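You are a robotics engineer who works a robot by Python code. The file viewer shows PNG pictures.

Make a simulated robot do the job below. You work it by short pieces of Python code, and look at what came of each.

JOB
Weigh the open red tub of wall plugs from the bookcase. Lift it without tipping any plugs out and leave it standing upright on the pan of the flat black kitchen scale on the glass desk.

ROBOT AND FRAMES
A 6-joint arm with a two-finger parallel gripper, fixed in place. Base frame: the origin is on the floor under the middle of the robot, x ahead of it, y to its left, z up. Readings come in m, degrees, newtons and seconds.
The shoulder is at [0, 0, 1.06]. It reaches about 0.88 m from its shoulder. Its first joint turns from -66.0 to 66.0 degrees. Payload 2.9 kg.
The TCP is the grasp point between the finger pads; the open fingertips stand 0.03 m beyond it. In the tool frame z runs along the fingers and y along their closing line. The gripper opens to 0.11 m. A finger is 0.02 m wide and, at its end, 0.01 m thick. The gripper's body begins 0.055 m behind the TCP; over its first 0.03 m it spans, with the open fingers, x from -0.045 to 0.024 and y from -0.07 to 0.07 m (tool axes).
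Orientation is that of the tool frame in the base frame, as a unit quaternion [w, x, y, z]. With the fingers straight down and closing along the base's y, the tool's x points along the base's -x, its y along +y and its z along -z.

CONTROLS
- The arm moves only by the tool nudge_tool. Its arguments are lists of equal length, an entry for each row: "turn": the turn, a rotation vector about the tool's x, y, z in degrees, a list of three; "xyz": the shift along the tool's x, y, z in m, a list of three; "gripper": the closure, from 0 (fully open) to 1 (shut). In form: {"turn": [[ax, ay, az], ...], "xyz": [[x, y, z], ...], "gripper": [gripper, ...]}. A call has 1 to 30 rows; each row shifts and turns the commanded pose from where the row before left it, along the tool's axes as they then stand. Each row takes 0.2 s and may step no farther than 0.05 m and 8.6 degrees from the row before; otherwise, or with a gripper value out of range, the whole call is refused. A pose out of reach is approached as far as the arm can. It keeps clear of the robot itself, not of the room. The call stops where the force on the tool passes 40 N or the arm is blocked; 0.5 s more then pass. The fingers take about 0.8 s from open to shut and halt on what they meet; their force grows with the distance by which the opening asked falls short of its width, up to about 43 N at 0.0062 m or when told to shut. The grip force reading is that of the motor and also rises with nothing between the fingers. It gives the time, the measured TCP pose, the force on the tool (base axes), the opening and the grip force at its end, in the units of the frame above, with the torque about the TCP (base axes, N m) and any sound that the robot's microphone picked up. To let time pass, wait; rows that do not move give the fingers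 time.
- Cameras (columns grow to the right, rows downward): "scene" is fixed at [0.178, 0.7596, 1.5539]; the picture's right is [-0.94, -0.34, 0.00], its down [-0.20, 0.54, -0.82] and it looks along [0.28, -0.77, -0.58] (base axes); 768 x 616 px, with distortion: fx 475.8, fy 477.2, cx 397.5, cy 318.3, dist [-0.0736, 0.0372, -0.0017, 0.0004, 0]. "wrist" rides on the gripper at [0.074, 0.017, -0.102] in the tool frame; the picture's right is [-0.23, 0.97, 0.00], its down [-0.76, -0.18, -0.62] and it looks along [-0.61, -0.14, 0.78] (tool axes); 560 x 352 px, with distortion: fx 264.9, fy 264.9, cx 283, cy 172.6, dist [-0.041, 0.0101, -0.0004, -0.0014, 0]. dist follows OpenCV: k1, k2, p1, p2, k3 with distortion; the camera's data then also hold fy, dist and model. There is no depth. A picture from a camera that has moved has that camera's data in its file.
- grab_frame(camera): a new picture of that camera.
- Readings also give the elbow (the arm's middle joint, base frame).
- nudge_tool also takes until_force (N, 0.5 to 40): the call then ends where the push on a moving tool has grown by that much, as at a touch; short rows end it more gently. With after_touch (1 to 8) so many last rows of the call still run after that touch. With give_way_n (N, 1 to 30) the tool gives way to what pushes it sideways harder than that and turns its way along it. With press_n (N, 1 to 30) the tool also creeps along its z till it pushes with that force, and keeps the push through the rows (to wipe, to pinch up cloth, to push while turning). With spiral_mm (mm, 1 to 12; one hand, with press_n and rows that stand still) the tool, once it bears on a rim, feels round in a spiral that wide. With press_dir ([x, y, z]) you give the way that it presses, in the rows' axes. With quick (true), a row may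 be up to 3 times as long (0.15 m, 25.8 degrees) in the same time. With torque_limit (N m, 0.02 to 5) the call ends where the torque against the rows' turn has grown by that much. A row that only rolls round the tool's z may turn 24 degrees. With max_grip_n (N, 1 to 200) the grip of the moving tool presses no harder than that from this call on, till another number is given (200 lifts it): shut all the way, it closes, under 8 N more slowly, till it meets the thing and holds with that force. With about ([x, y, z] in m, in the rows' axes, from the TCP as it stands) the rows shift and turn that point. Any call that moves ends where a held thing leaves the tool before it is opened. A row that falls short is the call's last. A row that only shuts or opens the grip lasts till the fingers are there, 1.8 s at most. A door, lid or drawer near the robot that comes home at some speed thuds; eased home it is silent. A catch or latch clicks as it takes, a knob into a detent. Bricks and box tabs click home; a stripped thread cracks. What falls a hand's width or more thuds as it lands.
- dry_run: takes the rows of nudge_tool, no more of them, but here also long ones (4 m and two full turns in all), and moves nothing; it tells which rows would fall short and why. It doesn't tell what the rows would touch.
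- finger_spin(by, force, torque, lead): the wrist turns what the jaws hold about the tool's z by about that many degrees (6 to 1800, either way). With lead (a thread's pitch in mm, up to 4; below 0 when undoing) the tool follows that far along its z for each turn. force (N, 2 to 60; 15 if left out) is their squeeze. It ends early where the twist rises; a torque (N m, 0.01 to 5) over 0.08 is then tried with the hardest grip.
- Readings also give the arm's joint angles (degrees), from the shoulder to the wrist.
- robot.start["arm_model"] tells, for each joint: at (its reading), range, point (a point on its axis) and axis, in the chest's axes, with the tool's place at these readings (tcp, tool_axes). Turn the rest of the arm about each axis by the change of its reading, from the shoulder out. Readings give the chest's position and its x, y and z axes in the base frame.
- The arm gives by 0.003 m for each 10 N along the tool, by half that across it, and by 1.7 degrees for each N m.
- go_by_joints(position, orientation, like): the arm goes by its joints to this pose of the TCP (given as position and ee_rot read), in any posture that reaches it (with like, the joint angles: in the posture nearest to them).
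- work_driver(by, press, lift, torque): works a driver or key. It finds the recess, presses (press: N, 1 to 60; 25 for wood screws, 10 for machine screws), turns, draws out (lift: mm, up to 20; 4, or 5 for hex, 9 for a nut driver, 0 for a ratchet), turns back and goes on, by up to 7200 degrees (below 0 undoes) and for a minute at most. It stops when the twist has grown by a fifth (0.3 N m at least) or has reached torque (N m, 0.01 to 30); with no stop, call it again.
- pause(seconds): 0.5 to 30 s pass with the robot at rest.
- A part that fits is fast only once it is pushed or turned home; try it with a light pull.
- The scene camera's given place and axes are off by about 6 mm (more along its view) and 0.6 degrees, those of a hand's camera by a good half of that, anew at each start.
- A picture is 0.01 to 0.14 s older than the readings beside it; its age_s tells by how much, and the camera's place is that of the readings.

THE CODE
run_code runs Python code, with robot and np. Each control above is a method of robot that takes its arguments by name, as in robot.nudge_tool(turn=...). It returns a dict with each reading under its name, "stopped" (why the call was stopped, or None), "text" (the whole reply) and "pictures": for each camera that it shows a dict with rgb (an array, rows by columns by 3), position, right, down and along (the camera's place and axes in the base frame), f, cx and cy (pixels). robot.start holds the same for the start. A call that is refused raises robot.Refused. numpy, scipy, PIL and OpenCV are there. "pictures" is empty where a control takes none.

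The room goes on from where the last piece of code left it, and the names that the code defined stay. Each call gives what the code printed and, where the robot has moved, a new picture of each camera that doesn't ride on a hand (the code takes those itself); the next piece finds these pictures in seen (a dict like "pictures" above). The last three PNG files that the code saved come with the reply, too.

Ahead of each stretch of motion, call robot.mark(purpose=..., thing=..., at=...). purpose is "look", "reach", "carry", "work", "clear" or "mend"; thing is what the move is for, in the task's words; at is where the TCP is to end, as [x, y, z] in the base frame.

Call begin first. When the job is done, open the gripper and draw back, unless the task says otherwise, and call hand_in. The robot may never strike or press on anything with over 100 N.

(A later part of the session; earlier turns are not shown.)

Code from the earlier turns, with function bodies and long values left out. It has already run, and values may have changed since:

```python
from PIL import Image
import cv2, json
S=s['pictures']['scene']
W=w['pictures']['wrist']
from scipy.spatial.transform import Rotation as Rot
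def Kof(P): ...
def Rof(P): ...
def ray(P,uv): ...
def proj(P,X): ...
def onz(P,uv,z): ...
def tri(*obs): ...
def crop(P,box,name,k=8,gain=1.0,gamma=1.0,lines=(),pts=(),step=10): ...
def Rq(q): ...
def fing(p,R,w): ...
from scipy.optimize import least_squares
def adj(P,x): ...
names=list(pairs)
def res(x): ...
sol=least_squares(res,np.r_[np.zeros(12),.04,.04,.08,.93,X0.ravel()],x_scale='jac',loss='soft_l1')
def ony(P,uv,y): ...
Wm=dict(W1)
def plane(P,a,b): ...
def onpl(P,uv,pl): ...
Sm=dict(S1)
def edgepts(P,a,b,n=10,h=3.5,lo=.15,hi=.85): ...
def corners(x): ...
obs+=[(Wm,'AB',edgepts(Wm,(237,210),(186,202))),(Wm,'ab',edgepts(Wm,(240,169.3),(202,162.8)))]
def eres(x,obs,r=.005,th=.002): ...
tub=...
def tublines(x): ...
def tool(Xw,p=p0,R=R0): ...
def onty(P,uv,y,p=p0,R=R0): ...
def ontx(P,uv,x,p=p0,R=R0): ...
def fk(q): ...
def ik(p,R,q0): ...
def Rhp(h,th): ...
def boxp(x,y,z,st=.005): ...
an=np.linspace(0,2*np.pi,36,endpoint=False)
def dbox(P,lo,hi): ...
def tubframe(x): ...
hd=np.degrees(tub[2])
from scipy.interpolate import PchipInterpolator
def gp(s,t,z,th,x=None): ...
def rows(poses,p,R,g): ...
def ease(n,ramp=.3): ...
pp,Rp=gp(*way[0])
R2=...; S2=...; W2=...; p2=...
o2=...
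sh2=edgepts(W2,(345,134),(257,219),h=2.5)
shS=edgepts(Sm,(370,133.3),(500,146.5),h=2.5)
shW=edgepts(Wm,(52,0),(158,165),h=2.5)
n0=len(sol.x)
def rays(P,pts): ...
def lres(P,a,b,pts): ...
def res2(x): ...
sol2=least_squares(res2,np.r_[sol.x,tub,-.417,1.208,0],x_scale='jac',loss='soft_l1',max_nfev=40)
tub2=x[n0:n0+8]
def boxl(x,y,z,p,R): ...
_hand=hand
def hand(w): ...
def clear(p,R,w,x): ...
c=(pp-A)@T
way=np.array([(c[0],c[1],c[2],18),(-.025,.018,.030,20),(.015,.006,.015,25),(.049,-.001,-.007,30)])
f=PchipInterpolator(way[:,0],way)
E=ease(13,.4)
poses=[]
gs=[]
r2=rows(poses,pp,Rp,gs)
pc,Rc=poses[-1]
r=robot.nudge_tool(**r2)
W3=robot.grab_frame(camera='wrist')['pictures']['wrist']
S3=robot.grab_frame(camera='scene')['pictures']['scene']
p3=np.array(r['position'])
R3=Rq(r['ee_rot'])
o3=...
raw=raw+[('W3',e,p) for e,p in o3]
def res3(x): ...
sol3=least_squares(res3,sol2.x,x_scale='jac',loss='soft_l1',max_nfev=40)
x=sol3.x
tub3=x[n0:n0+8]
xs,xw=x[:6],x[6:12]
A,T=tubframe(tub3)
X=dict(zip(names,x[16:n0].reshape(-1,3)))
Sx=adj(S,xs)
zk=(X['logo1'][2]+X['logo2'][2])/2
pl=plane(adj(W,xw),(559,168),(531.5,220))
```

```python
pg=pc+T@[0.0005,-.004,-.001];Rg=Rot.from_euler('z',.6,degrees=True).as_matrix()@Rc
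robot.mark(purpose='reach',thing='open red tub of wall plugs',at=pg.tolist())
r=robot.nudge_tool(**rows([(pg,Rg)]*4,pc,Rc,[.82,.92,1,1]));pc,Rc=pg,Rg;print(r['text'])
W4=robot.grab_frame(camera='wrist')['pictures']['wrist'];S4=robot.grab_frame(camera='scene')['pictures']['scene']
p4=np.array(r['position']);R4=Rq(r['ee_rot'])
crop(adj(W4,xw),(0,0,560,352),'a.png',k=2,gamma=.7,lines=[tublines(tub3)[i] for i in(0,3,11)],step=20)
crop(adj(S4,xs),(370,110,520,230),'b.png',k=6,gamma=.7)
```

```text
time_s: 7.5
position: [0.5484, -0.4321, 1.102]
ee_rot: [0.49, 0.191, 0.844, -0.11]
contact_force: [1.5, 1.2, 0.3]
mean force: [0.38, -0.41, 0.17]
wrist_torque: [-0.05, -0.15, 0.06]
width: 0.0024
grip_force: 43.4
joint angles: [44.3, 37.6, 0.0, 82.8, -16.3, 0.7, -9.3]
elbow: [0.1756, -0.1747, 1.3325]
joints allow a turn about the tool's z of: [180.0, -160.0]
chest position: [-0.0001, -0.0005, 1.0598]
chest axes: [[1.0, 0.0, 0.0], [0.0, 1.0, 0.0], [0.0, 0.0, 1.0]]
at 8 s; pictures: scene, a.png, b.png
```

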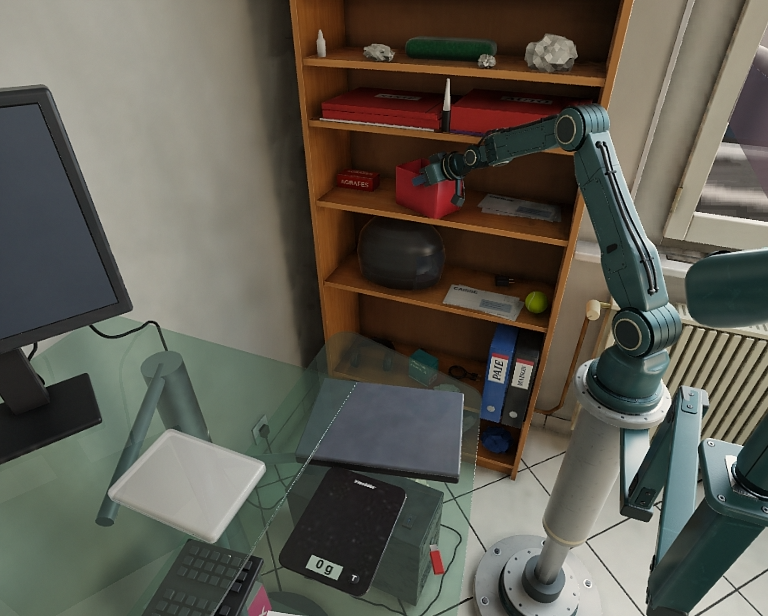

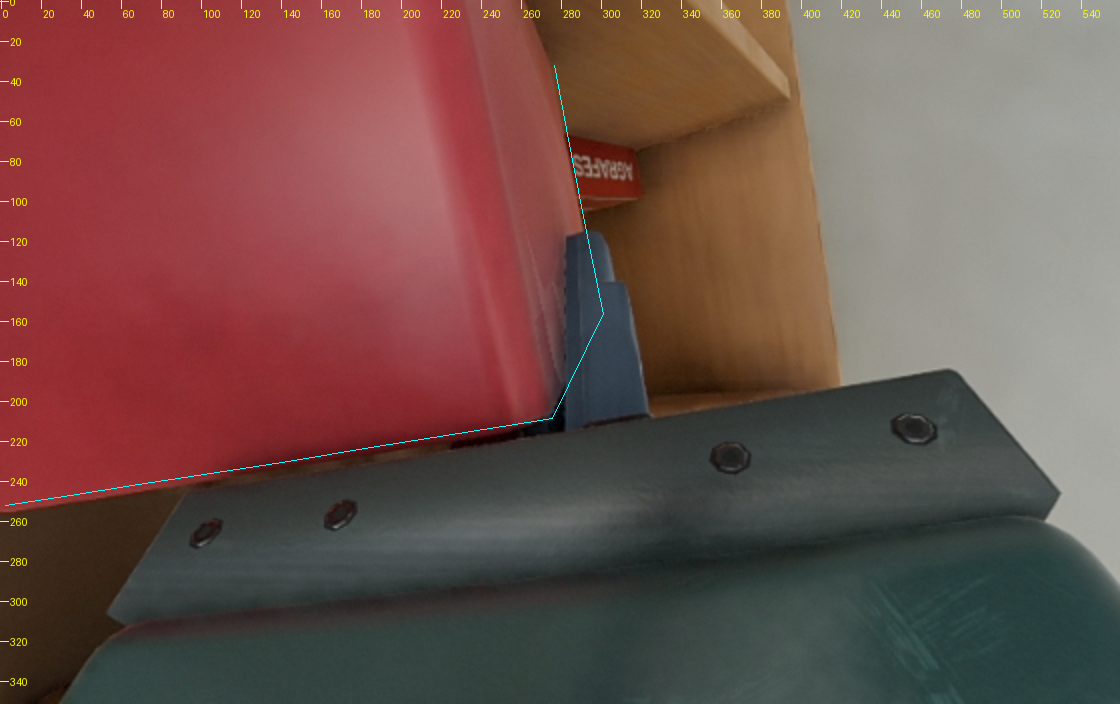

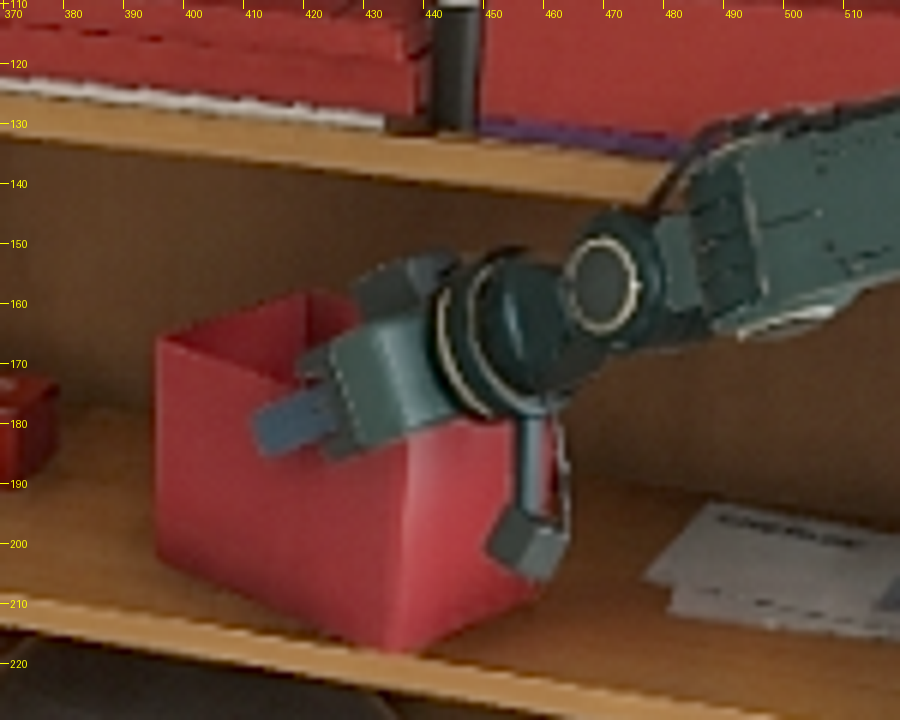

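```python
offs=[(0,0,.002),(0,.001,.006),(-.001,.005,.012),(-.003,.012,.017),(-.005,.02,.021),(-.006,.024,.022)]
poses=[(pc+np.array(o),Rc) for o in offs]
print([min(v[0] for v in clear(a,B,.003,tub3).values()) for a,B in poses])
robot.mark(purpose='carry',thing='open red tub of wall plugs',at=poses[-1][0].tolist())
r=robot.nudge_tool(**rows(poses,pc,Rc,1));pc,Rc=poses[-1];print(r['text'],r['stopped'])
W5=robot.grab_frame(camera='wrist')['pictures']['wrist'];S5=robot.grab_frame(camera='scene')['pictures']['scene']
p5=np.array(r['position']);R5=Rq(r['ee_rot'])
TL=[(L-p4)@R4 for L in tublines(tub3)]
def held(p,R): return [L@R.T+p for L in TL]
crop(adj(W5,xw),(0,0,560,352),'a.png',k=2,gamma=.7,lines=[held(p5,R5)[i] for i in(0,3,11)],step=20)
crop(adj(S5,xs),(370,110,520,230),'b.png',k=8,gamma=.7,lines=held(p5,R5))
```

```text
[11, 9, 7, 6, 10, 12]
time_s: 9.0
position: [0.5432, -0.4084, 1.1236]
ee_rot: [0.489, 0.192, 0.844, -0.11]
contact_force: [-0.3, 0.3, -1.5]
wrist_torque: [0.08, 0.01, 0.0]
width: 0.0024
grip_force: 43.4
joint angles: [42.6, 33.0, 0.0, 86.5, -14.9, 1.5, -8.2]
elbow: [0.1636, -0.1518, 1.3508]
joints allow a turn about the tool's z of: [180.0, -160.0]
chest position: [-0.0001, -0.0005, 1.0598]
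chest axes: [[1.0, 0.0, 0.0], [0.0, 1.0, 0.0], [0.0, 0.0, 1.0]] None
at 9 s; pictures: scene, a.png, b.png
```

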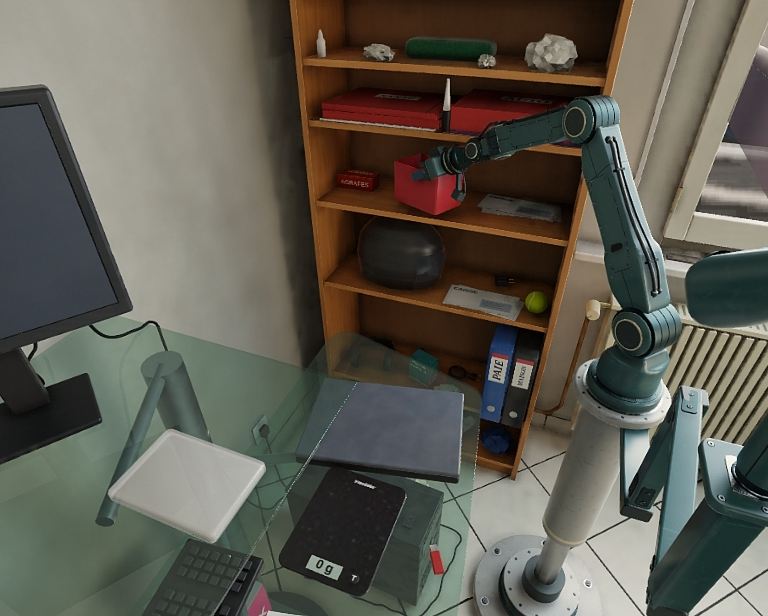

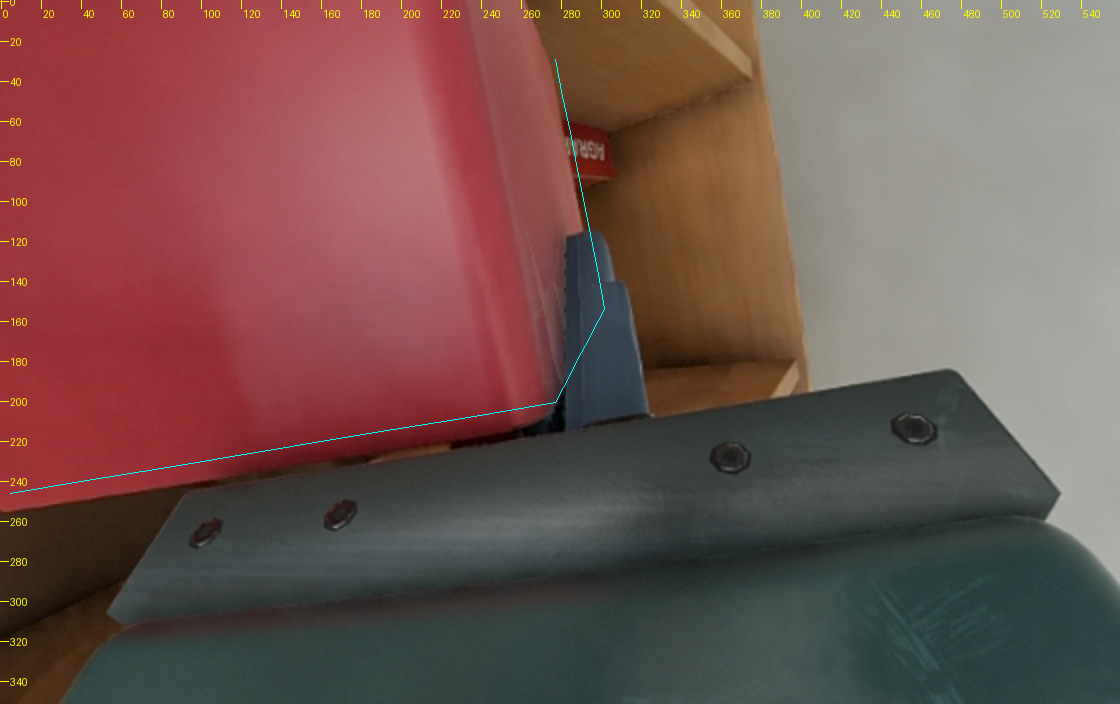

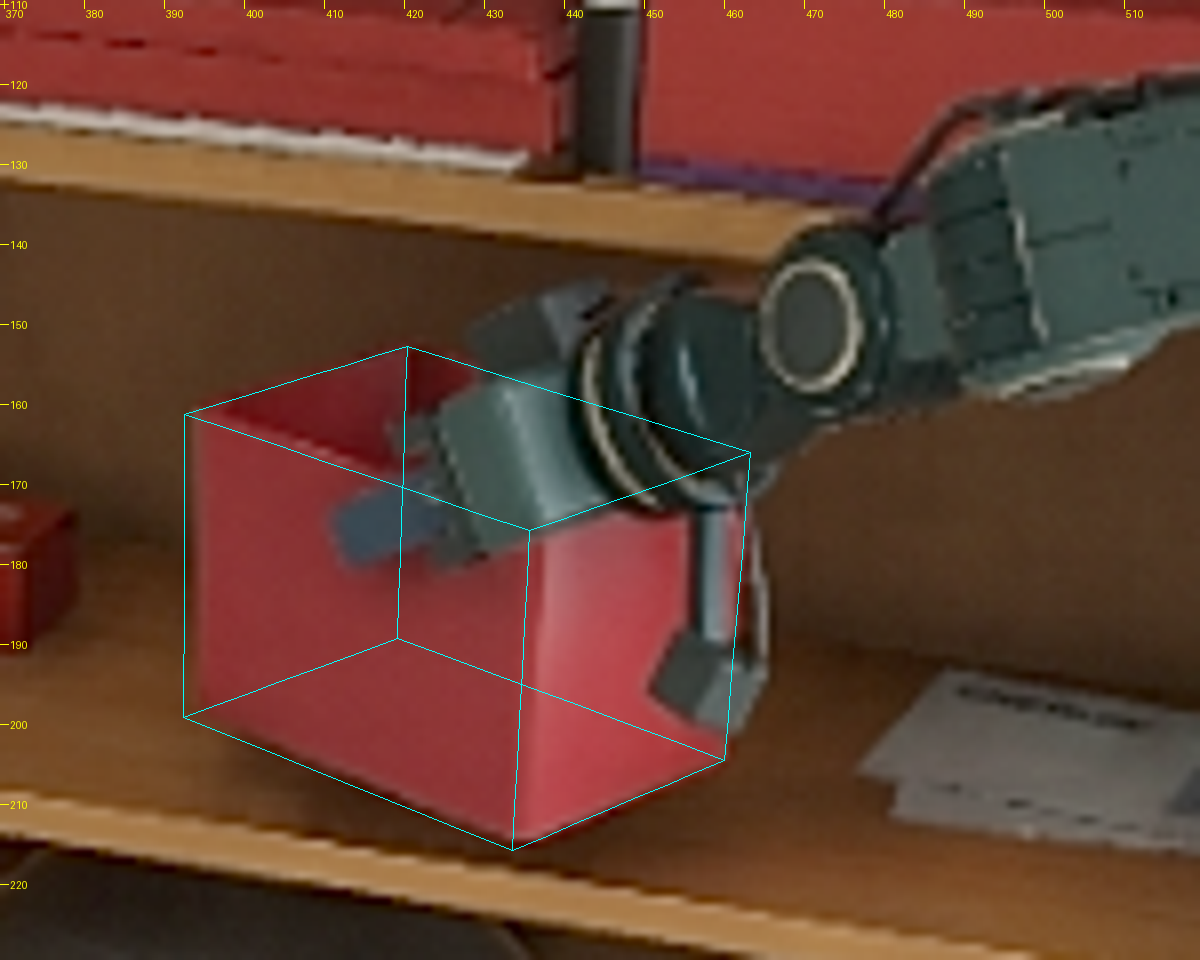

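```python
cb=(np.array([tub3[0],tub3[1],tub3[5]])-p4)@R4   # tub bottom centre in tool frame
A,T=tubframe(tub3)
TP=((boxp((0,tub3[3]),(-tub3[4],0),(-.109,0),.008)@T.T+A)-p4)@R4
c0=pc+Rc@cb;h0=np.degrees(np.arctan2(Rc[1,2],Rc[0,2]));print(c0,h0)
wp=np.array([[*c0,0],[.535,-.38,1.032,3],[.52,-.27,1.028,14],[.49,-.08,.94,46],[.455,.12,.835,84],[.435,.27,.79,110],[.430,.325,.768,90-h0]])
sl=np.r_[0,np.cumsum(np.linalg.norm(np.diff(wp[:,:3],axis=0),axis=1))];f=PchipInterpolator(sl/sl[-1],wp)
OB=dict(upper=((.13,-.8,1.211),(.9,-.415,2)),shelf=((.13,-.8,0),(.9,-.412,1.0)),glass=((.44,.235,.98),(1,1,1.5)),lap=((.26,-.05,.7),(.64,.252,.75)),desk=((.2,-.2,.7),(.72,1,.738)))
poses=[];q=np.array(r['joint angles']);HH=np.concatenate(list(hand(.003).values()))
for u in ease(30,.28):
    v=f(u);B=Rot.from_euler('z',v[3],degrees=True).as_matrix()@Rc;a=v[:3]-B@cb;poses.append((a,B));q,e=ik(a,B,q)
    print(a.round(3),q.round(0),round(e,3),{k:(round(1e3*dbox(TP@B.T+a,*o).min()),round(1e3*dbox(HH@B.T+a,*o).min())) for k,o in OB.items() if k!='desk'})
r3=rows(poses,pc,Rc,1);print(np.linalg.norm(r3['turn'],axis=1).max(),np.linalg.norm(r3['xyz'],axis=1).max())
print(robot.dry_run(**r3)['text'])
```

```text
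[ 0.5451 -0.4702  1.0216] -25.69497239346508
[ 0.542 -0.407  1.124] [ 42.  33.   0.  87. -14.   1.  -8.] 0.0 {'upper': (80, 12), 'shelf': (21, 100), 'glass': (620, 527), 'lap': (432, 427)}
[ 0.541 -0.402  1.125] [ 42.  32.   0.  88. -14.   1.  -8.] 0.0 {'upper': (79, 11), 'shelf': (22, 101), 'glass': (615, 521), 'lap': (428, 425)}
[ 0.54  -0.391  1.127] [ 41.  31.   0.  90. -13.   0.  -8.] 0.0 {'upper': (77, 12), 'shelf': (24, 103), 'glass': (603, 511), 'lap': (421, 420)}
[ 0.537 -0.373  1.13 ] [ 40.  29.   0.  93. -13.  -1.  -8.] 0.0 {'upper': (74, 24), 'shelf': (27, 107), 'glass': (586, 495), 'lap': (410, 412)}
[ 0.534 -0.349  1.133] [ 38.  26.   0.  97. -12.  -2.  -7.] 0.0 {'upper': (71, 41), 'shelf': (30, 116), 'glass': (563, 474), 'lap': (395, 403)}
[ 0.528 -0.319  1.134] [ 36.  23.   0. 101. -11.  -4.  -7.] 0.0 {'upper': (70, 64), 'shelf': (32, 131), 'glass': (534, 449), 'lap': (376, 391)}
[ 0.521 -0.285  1.134] [ 34.  20.   0. 106. -12.  -5.  -8.] 0.0 {'upper': (71, 94), 'shelf': (31, 153), 'glass': (502, 424), 'lap': (356, 377)}
[ 0.512 -0.248  1.132] [ 32.  17.   0. 111. -14.  -7. -10.] 0.0 {'upper': (79, 126), 'shelf': (41, 180), 'glass': (468, 399), 'lap': (335, 366)}
[ 0.502 -0.212  1.13 ] [ 30.  14.   0. 116. -16.  -8. -12.] 0.0 {'upper': (104, 158), 'shelf': (76, 208), 'glass': (436, 371), 'lap': (317, 356)}
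[ 0.492 -0.178  1.124] [ 29.  12.   0. 120. -20. -10. -15.] 0.0 {'upper': (140, 189), 'shelf': (114, 226), 'glass': (406, 347), 'lap': (298, 344)}
[ 0.481 -0.146  1.11 ] [ 29.  12.   0. 125. -24. -12. -20.] 0.0 {'upper': (183, 216), 'shelf': (154, 241), 'glass': (379, 323), 'lap': (275, 327)}
[ 0.47  -0.115  1.092] [ 29.  12.   0. 129. -29. -15. -26.] 0.0 {'upper': (217, 241), 'shelf': (183, 255), 'glass': (340, 296), 'lap': (246, 307)}
[ 0.46  -0.085  1.072] [ 28.  14.   0. 132. -35. -17. -33.] 0.0 {'upper': (250, 257), 'shelf': (209, 271), 'glass': (298, 272), 'lap': (220, 285)}
[ 0.449 -0.056  1.052] [ 28.  17.   0. 135. -40. -18. -41.] 0.0 {'upper': (283, 271), 'shelf': (236, 284), 'glass': (258, 250), 'lap': (200, 265)}
[ 0.439 -0.028  1.035] [ 27.  19.   0. 138. -44. -19. -48.] 0.0 {'upper': (316, 286), 'shelf': (264, 299), 'glass': (218, 231), 'lap': (183, 247)}
[0.429 0.    1.017] [ 26.  23.   0. 139. -48. -19. -55.] 0.0 {'upper': (350, 301), 'shelf': (292, 305), 'glass': (180, 206), 'lap': (164, 229)}
[0.42  0.027 0.998] [ 24.  27.   0. 140. -52. -18. -63.] 0.0 {'upper': (384, 316), 'shelf': (321, 310), 'glass': (143, 177), 'lap': (146, 210)}
[0.411 0.054 0.979] [ 22.  31.   0. 141. -55. -18. -69.] 0.0 {'upper': (419, 333), 'shelf': (351, 316), 'glass': (107, 150), 'lap': (127, 191)}
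[0.403 0.08  0.961] [ 20.  35.   0. 140. -57. -16. -74.] 0.0 {'upper': (456, 352), 'shelf': (382, 325), 'glass': (73, 127), 'lap': (109, 174)}
[0.397 0.107 0.945] [ 17.  39.   0. 139. -58. -15. -78.] 0.0 {'upper': (492, 372), 'shelf': (416, 337), 'glass': (47, 109), 'lap': (93, 158)}
[0.391 0.135 0.932] [ 13.  42.   0. 137. -59. -13. -80.] 0.0 {'upper': (530, 393), 'shelf': (451, 353), 'glass': (42, 97), 'lap': (79, 144)}
[0.386 0.164 0.921] [  9.  44.   0. 134. -59. -10. -81.] 0.0 {'upper': (568, 416), 'shelf': (489, 372), 'glass': (53, 86), 'lap': (68, 133)}
[0.382 0.193 0.911] [  5.  46.   0. 130. -59.  -8. -81.] 0.0 {'upper': (607, 440), 'shelf': (528, 394), 'glass': (62, 83), 'lap': (59, 123)}
[0.38  0.22  0.902] [  0.  48.   0. 126. -59.  -5. -81.] 0.0 {'upper': (644, 465), 'shelf': (565, 418), 'glass': (71, 66), 'lap': (50, 114)}
[0.378 0.245 0.893] [ -3.  50.   0. 123. -59.  -4. -80.] 0.0 {'upper': (676, 490), 'shelf': (597, 441), 'glass': (80, 51), 'lap': (41, 105)}
[0.377 0.265 0.884] [ -6.  52.   0. 120. -59.  -4. -79.] 0.0 {'upper': (702, 512), 'shelf': (622, 460), 'glass': (89, 47), 'lap': (32, 96)}
[0.376 0.28  0.877] [ -8.  54.   0. 118. -59.  -4. -78.] 0.0 {'upper': (722, 528), 'shelf': (640, 475), 'glass': (95, 44), 'lap': (25, 89)}
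[0.376 0.29  0.873] [-10.  55.   0. 117. -59.  -4. -77.] 0.0 {'upper': (734, 539), 'shelf': (652, 485), 'glass': (100, 43), 'lap': (21, 85)}
[0.376 0.294 0.871] [-10.  55.   0. 116. -59.  -4. -77.] 0.0 {'upper': (740, 544), 'shelf': (657, 489), 'glass': (102, 42), 'lap': (19, 83)}
[0.376 0.295 0.87 ] [-10.  55.   0. 116. -59.  -4. -77.] 0.0 {'upper': (741, 545), 'shelf': (658, 490), 'glass': (102, 42), 'lap': (18, 82)}
6.806715372739086 0.03777900712049652
every row is in reach
at 9 s; pictures: scene
```

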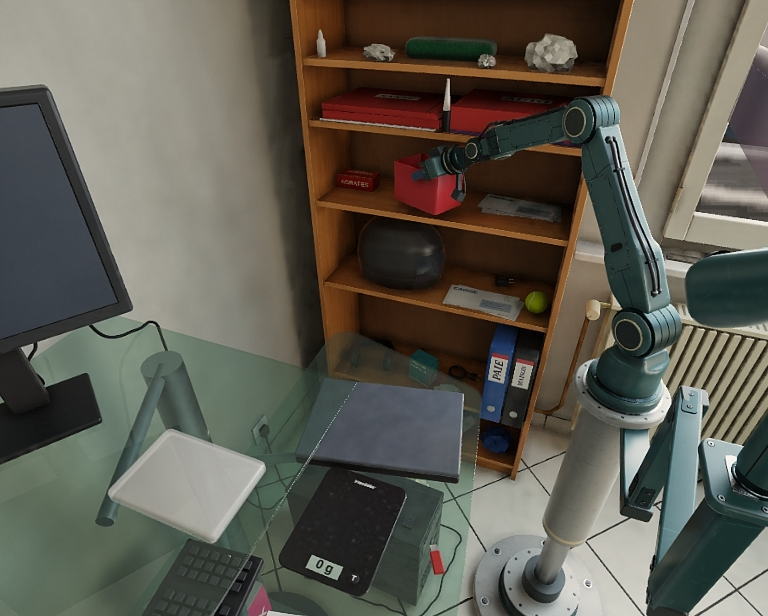

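```python
wp=np.array([[*c0,0],[.535,-.38,1.030,3],[.522,-.27,1.028,13],[.495,-.08,.935,40],[.46,.12,.828,76],[.436,.27,.787,107],[.430,.327,.766,90-h0]])
sl=np.r_[0,np.cumsum(np.linalg.norm(np.diff(wp[:,:3],axis=0),axis=1))];f=PchipInterpolator(sl/sl[-1],wp)
poses=[];m={k:9 for k in OB}
for u in ease(30,.28):
    v=f(u);B=Rot.from_euler('z',v[3],degrees=True).as_matrix()@Rc;a=v[:3]-B@cb;poses.append((a,B))
    for k,o in OB.items(): m[k]=min(m[k],dbox(np.r_[TP,HH]@B.T+a,*o).min())
r3=rows(poses,pc,Rc,1);d=robot.dry_run(**r3)['text'];print(m,d,np.linalg.norm(r3['turn'],axis=1).max())
assert m['glass']>.035 and min(m.values())>.009 and 'every row' in d
robot.mark(purpose='carry',thing='open red tub of wall plugs',at=poses[-1][0].tolist())
r=robot.nudge_tool(**r3);pc,Rc=poses[-1];print(r['text'],r['stopped'],pc)
W6=robot.grab_frame(camera='wrist')['pictures']['wrist'];S6=robot.grab_frame(camera='scene')['pictures']['scene']
p6=np.array(r['position']);R6=Rq(r['ee_rot'])
crop(adj(W6,xw),(0,0,560,352),'a.png',k=2,gamma=.7,lines=[held(p6,R6)[i] for i in(0,3,11)],step=20)
foot=[L*[1,1,0]+[0,0,.7365] for L in held(p6,R6)[4:8]]
crop(adj(S6,xs),(260,370,460,610),'b.png',k=5,gamma=.8,lines=held(p6,R6)+foot)
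```

```text
{'upper': np.float64(0.011543354466260647), 'shelf': np.float64(0.021407931706511896), 'glass': np.float64(0.04245493762076268), 'lap': np.float64(0.0163526922531545), 'desk': np.float64(0.027644245918084343)} every row is in reach 7.893043652026447
time_s: 15.5
position: [0.3777, 0.299, 0.8693]
ee_rot: [-0.352, 0.613, -0.612, -0.354]
contact_force: [-0.6, 0.0, -1.3]
wrist_torque: [-0.02, 0.05, -0.03]
width: 0.0024
grip_force: 42.7
joint angles: [-10.8, 55.2, 0.0, 115.1, -58.5, -4.1, -76.1]
elbow: [0.3122, 0.0589, 1.2465]
joints allow a turn about the tool's z of: [240.0, -90.0]
chest position: [-0.0001, -0.0005, 1.0598]
chest axes: [[1.0, 0.0, 0.0], [0.0, 1.0, 0.0], [0.0, 0.0, 1.0]] None [0.3758 0.2972 0.8681]
at 16 s; pictures: scene, a.png, b.png
```

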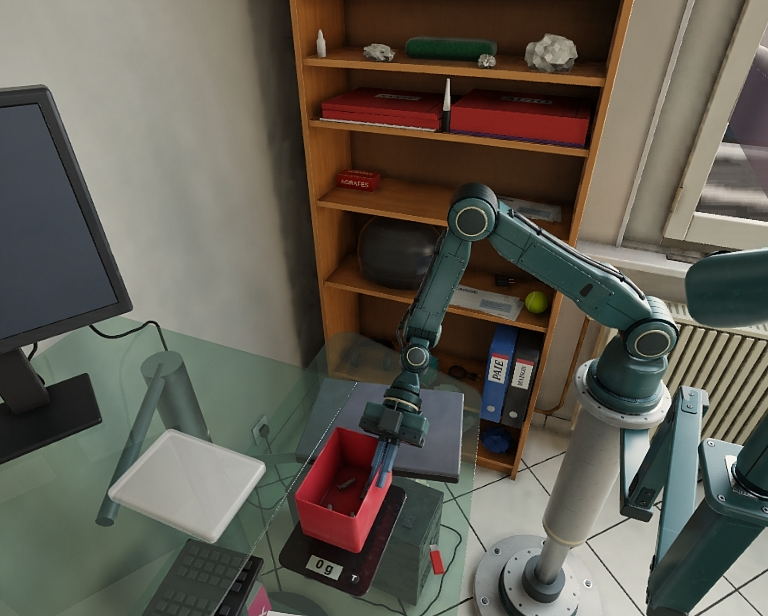

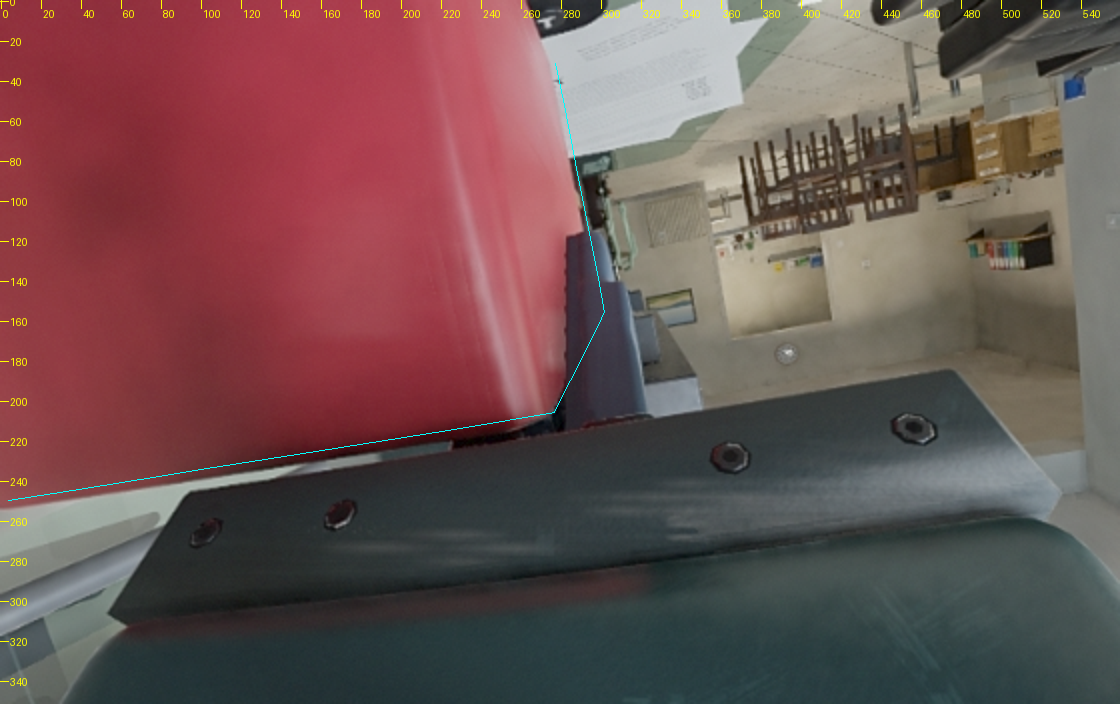

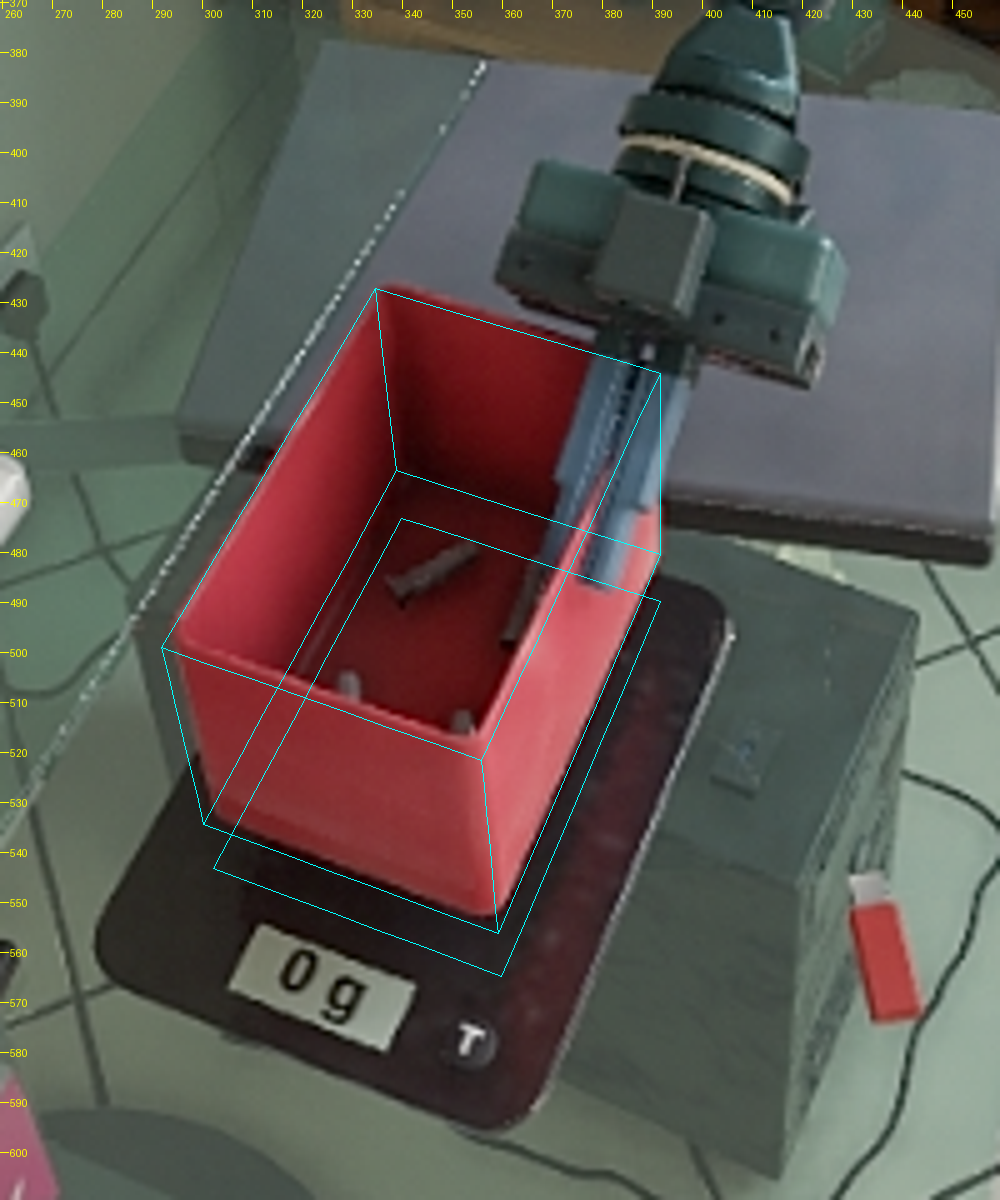

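```python
dz=np.cumsum([.003,.005,.005,.004,.003,.002,.002]+[.001]*20)
poses=[(pc+[0,0,-d],Rc) for d in dz]
robot.mark(purpose='carry',thing='open red tub of wall plugs',at=[float(pc[0]),float(pc[1]),.838])
r=robot.nudge_tool(**rows(poses,pc,Rc,1),until_force=2.5);print(r['text'],r['stopped'])
p7=np.array(r['position']);R7=Rq(r['ee_rot'])
W7=robot.grab_frame(camera='wrist')['pictures']['wrist'];S7=robot.grab_frame(camera='scene')['pictures']['scene']
crop(adj(W7,xw),(0,0,560,352),'a.png',k=2,gamma=.7,step=20)
crop(adj(S7,xs),(260,370,460,610),'b.png',k=5,gamma=.8)
```

```text
time_s: 19.2
position: [0.3756, 0.2984, 0.8395]
ee_rot: [-0.355, 0.612, -0.611, -0.355]
contact_force: [0.0, 0.6, 0.7]
wrist_torque: [0.1, 0.01, 0.0]
width: 0.0024
grip_force: 43.3
joint angles: [-10.7, 60.1, 0.0, 113.5, -59.1, -6.0, -79.2]
elbow: [0.3277, 0.0644, 1.2179]
joints allow a turn about the tool's z of: [250.0, -90.0]
chest position: [-0.0001, -0.0005, 1.0598]
chest axes: [[1.0, 0.0, 0.0], [0.0, 1.0, 0.0], [0.0, 0.0, 1.0]]
stopped in row 16: the force on the tool changed by as much as was asked; the commanded pose now lies on the row's line, as far along as the tool got stopped in row 16: the force on the tool changed by as much as was asked; the commanded pose now lies on the row's line, as far along as the tool got
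at 19 s; pictures: scene, a.png, b.png
```

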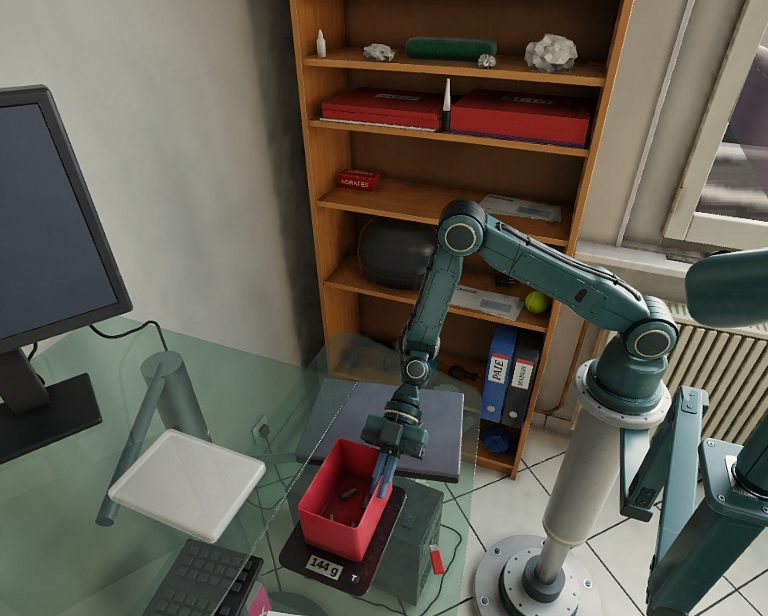

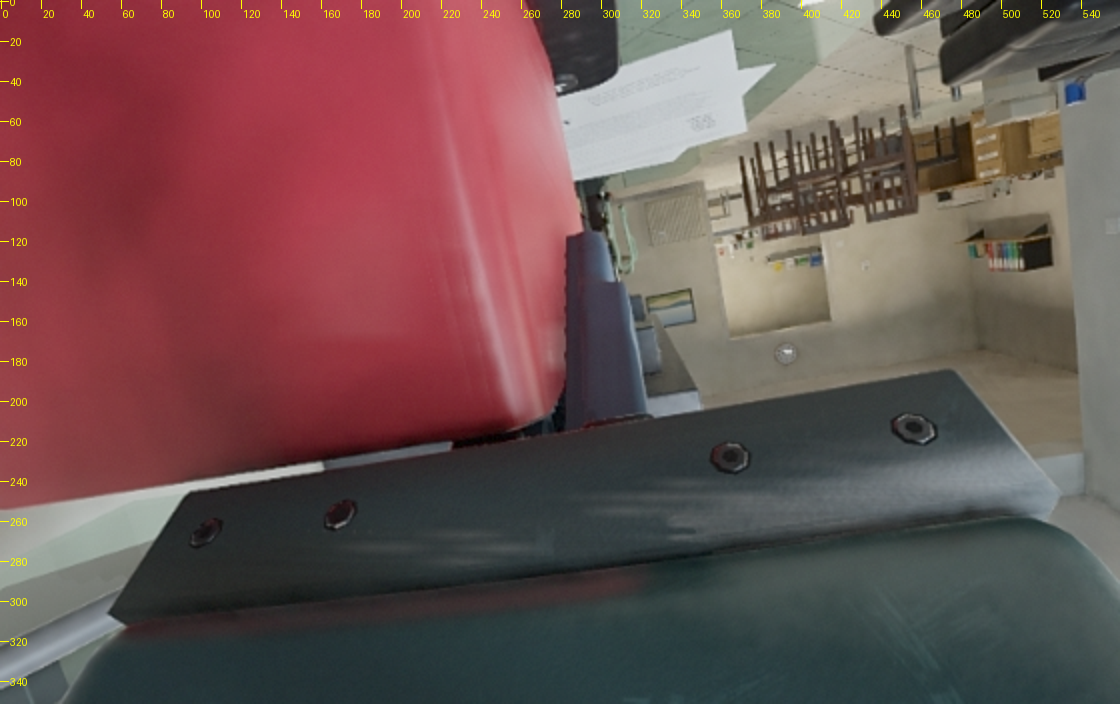

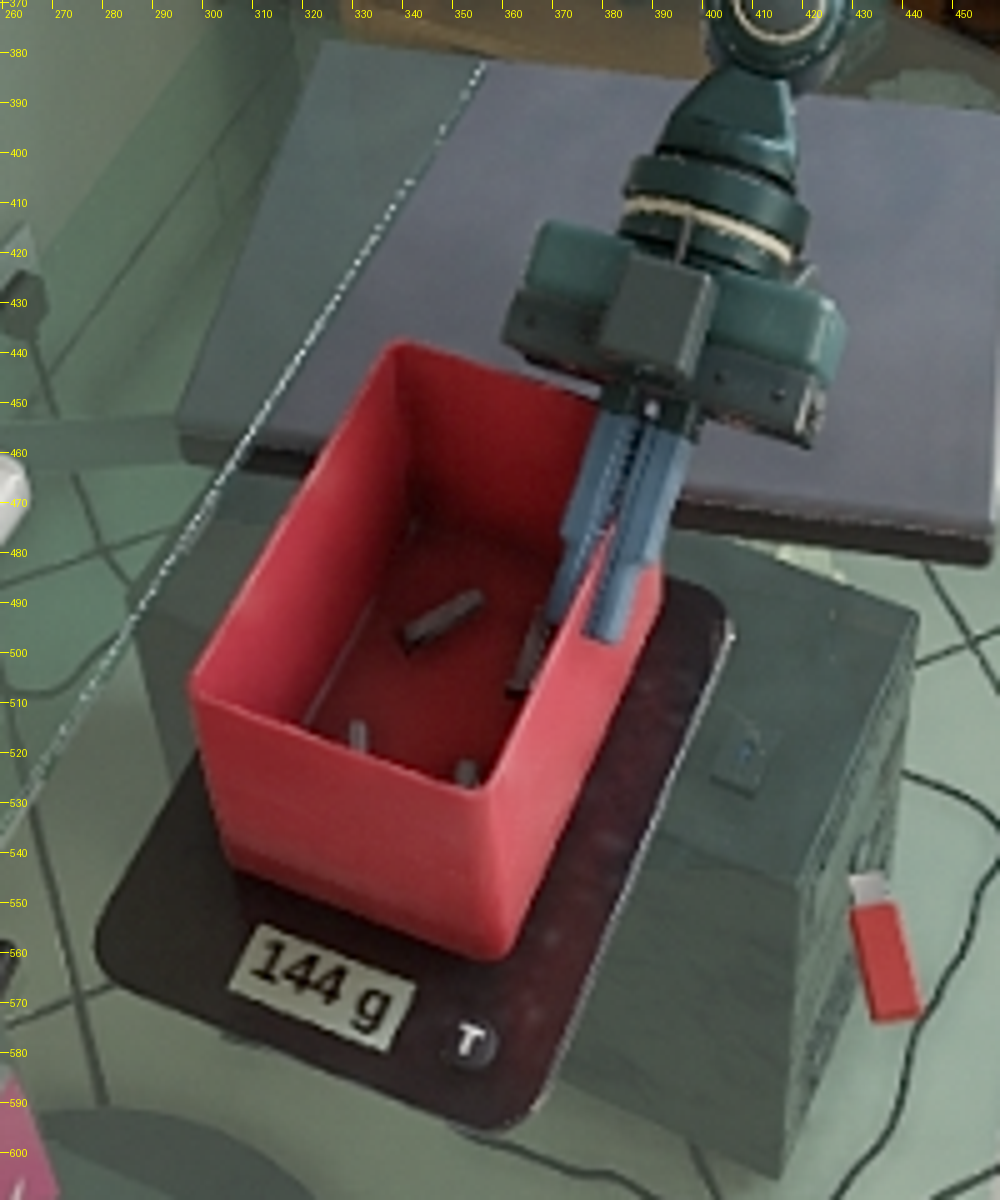

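```python
pc=p7.copy();off=np.array([-.008,-.135,.11]);G=1-.04/.11
poses=[(pc+off*u,Rc) for u in ease(10,.45)]
H4=np.concatenate(list(hand(.04).values()))
g=min(dbox(H4@B.T+a,*OB['glass']).min() for a,B in poses);print(g);assert g>.02
robot.mark(purpose='clear',thing='open red tub of wall plugs',at=poses[-1][0].tolist())
r=robot.nudge_tool(**rows([(pc,Rc)],pc,Rc,G));print(r['text'])
if r['width']>.025:
    r=robot.nudge_tool(**rows(poses,pc,Rc,G));print(r['text'],r['stopped'])
W8=robot.grab_frame(camera='wrist')['pictures']['wrist'];S8=robot.grab_frame(camera='scene')['pictures']['scene']
crop(adj(W8,xw),(0,0,560,352),'a.png',k=2,gamma=.7,step=20)
crop(adj(S8,xs),(260,330,480,610),'b.png',k=4,gamma=.8)
df=np.abs(S8['rgb'].astype(float)-Sm['rgb']).max(2);Image.fromarray(np.clip(df*4,0,255).astype(np.uint8)).resize((1152,924)).save('c.png')
```

```text
0.05561950377318591
time_s: 20.1
position: [0.3756, 0.2984, 0.8395]
ee_rot: [-0.355, 0.612, -0.611, -0.355]
contact_force: [0.5, 0.0, -0.2]
mean force: [0.06, 0.05, -0.14]
wrist_torque: [0.01, 0.0, -0.02]
width: 0.0398
grip_force: 0.1
joint angles: [-10.7, 60.1, 0.0, 113.5, -59.1, -6.0, -79.2]
elbow: [0.3277, 0.0644, 1.2179]
joints allow a turn about the tool's z of: [250.0, -90.0]
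chest position: [-0.0001, -0.0005, 1.0598]
chest axes: [[1.0, 0.0, 0.0], [0.0, 1.0, 0.0], [0.0, 0.0, 1.0]]
time_s: 22.4
position: [0.3693, 0.1634, 0.9505]
ee_rot: [-0.355, 0.612, -0.611, -0.355]
contact_force: [-0.6, -1.0, -1.0]
wrist_torque: [-0.02, 0.0, 0.03]
width: 0.0398
grip_force: 0.0
joint angles: [10.2, 41.9, 0.0, 123.6, -62.7, 16.0, -82.1]
elbow: [0.2631, -0.0452, 1.3173]
joints allow a turn about the tool's z of: [250.0, -90.0]
chest position: [-0.0001, -0.0005, 1.0598]
chest axes: [[1.0, 0.0, 0.0], [0.0, 1.0, 0.0], [0.0, 0.0, 1.0]] None
at 22 s; pictures: scene, a.png, b.png, c.png
```

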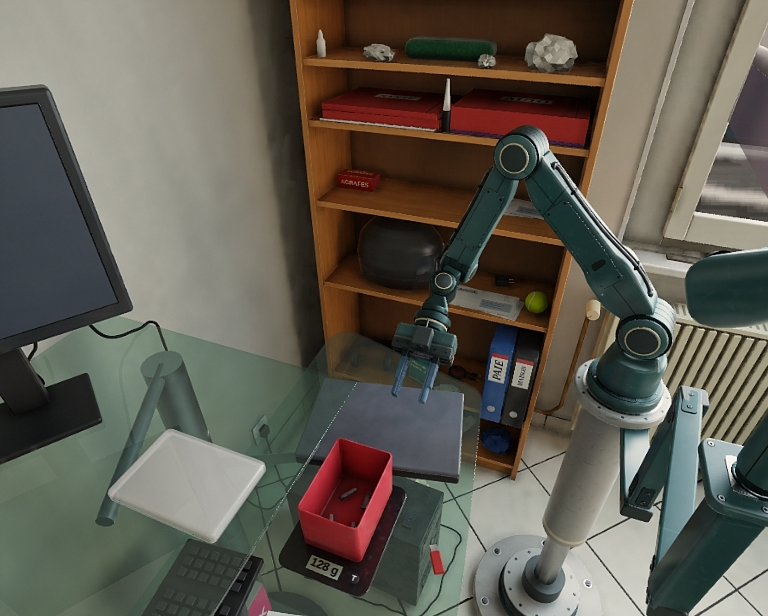

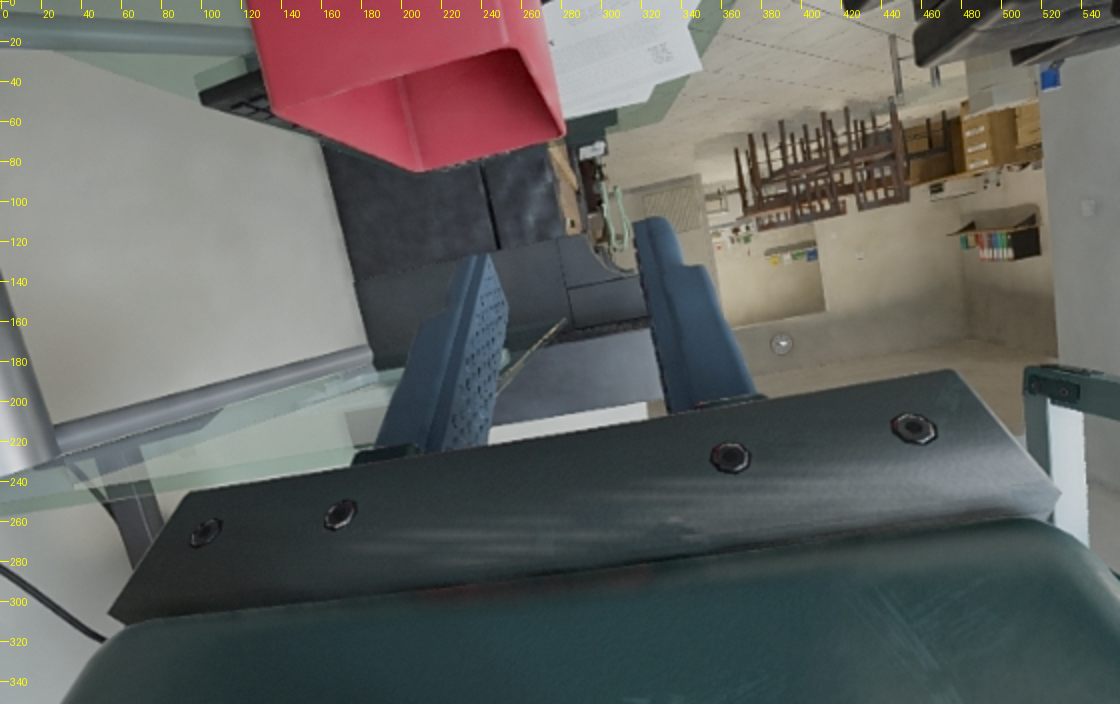

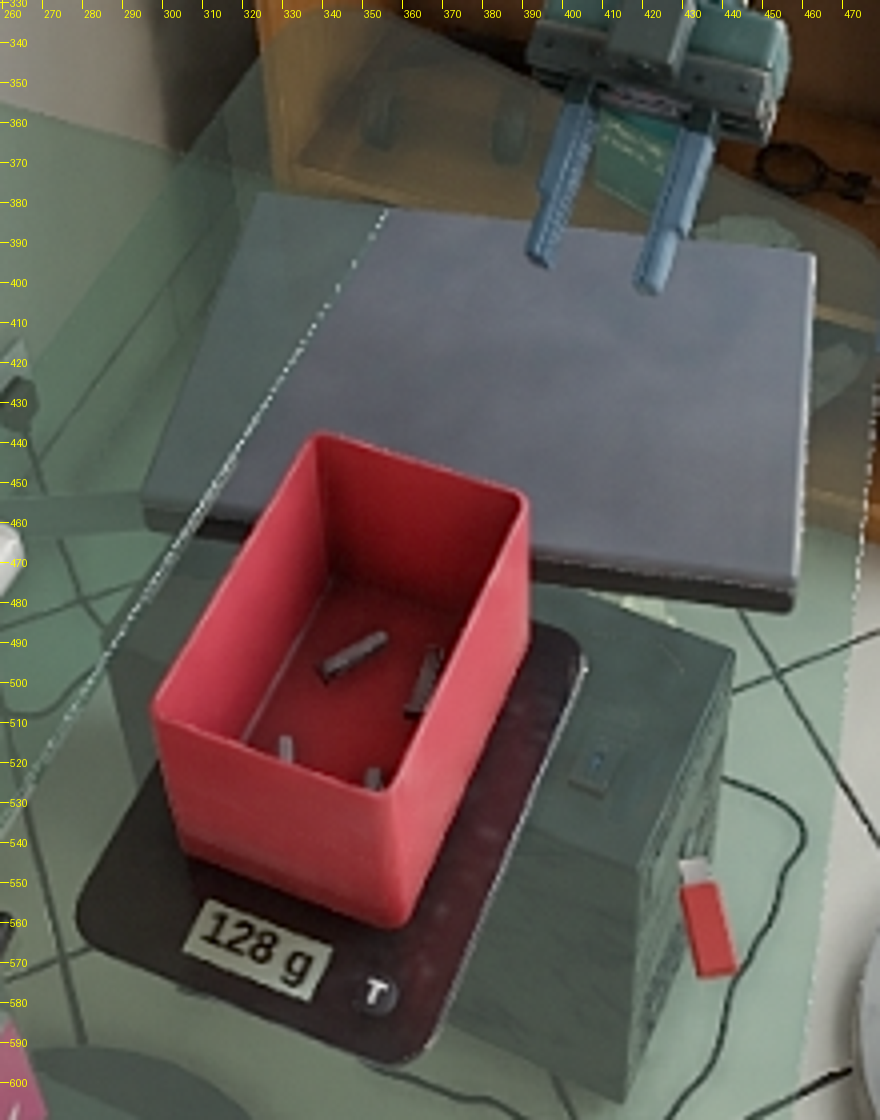

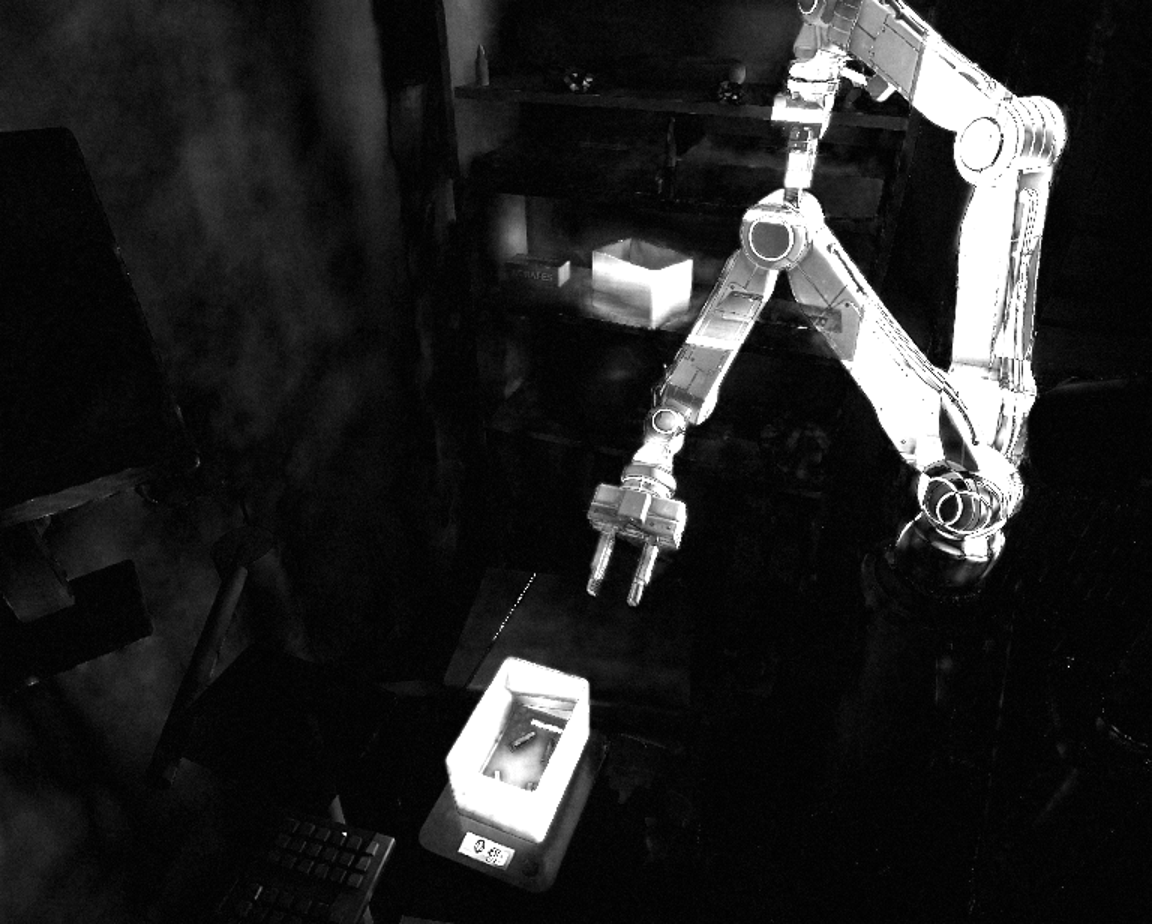

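```python
r=robot.pause(seconds=1.0);S9=robot.grab_frame(camera='scene')['pictures']['scene']
crop(S9,(270,420,420,610),'a.png',k=4,gamma=.8)
Image.fromarray(np.r_[S['rgb'][20:150,300:520],S9['rgb'][20:150,300:520]]).resize((880,1040),Image.BICUBIC).save('b.png')
```

```text
at 23 s; pictures: scene, a.png, b.png
```

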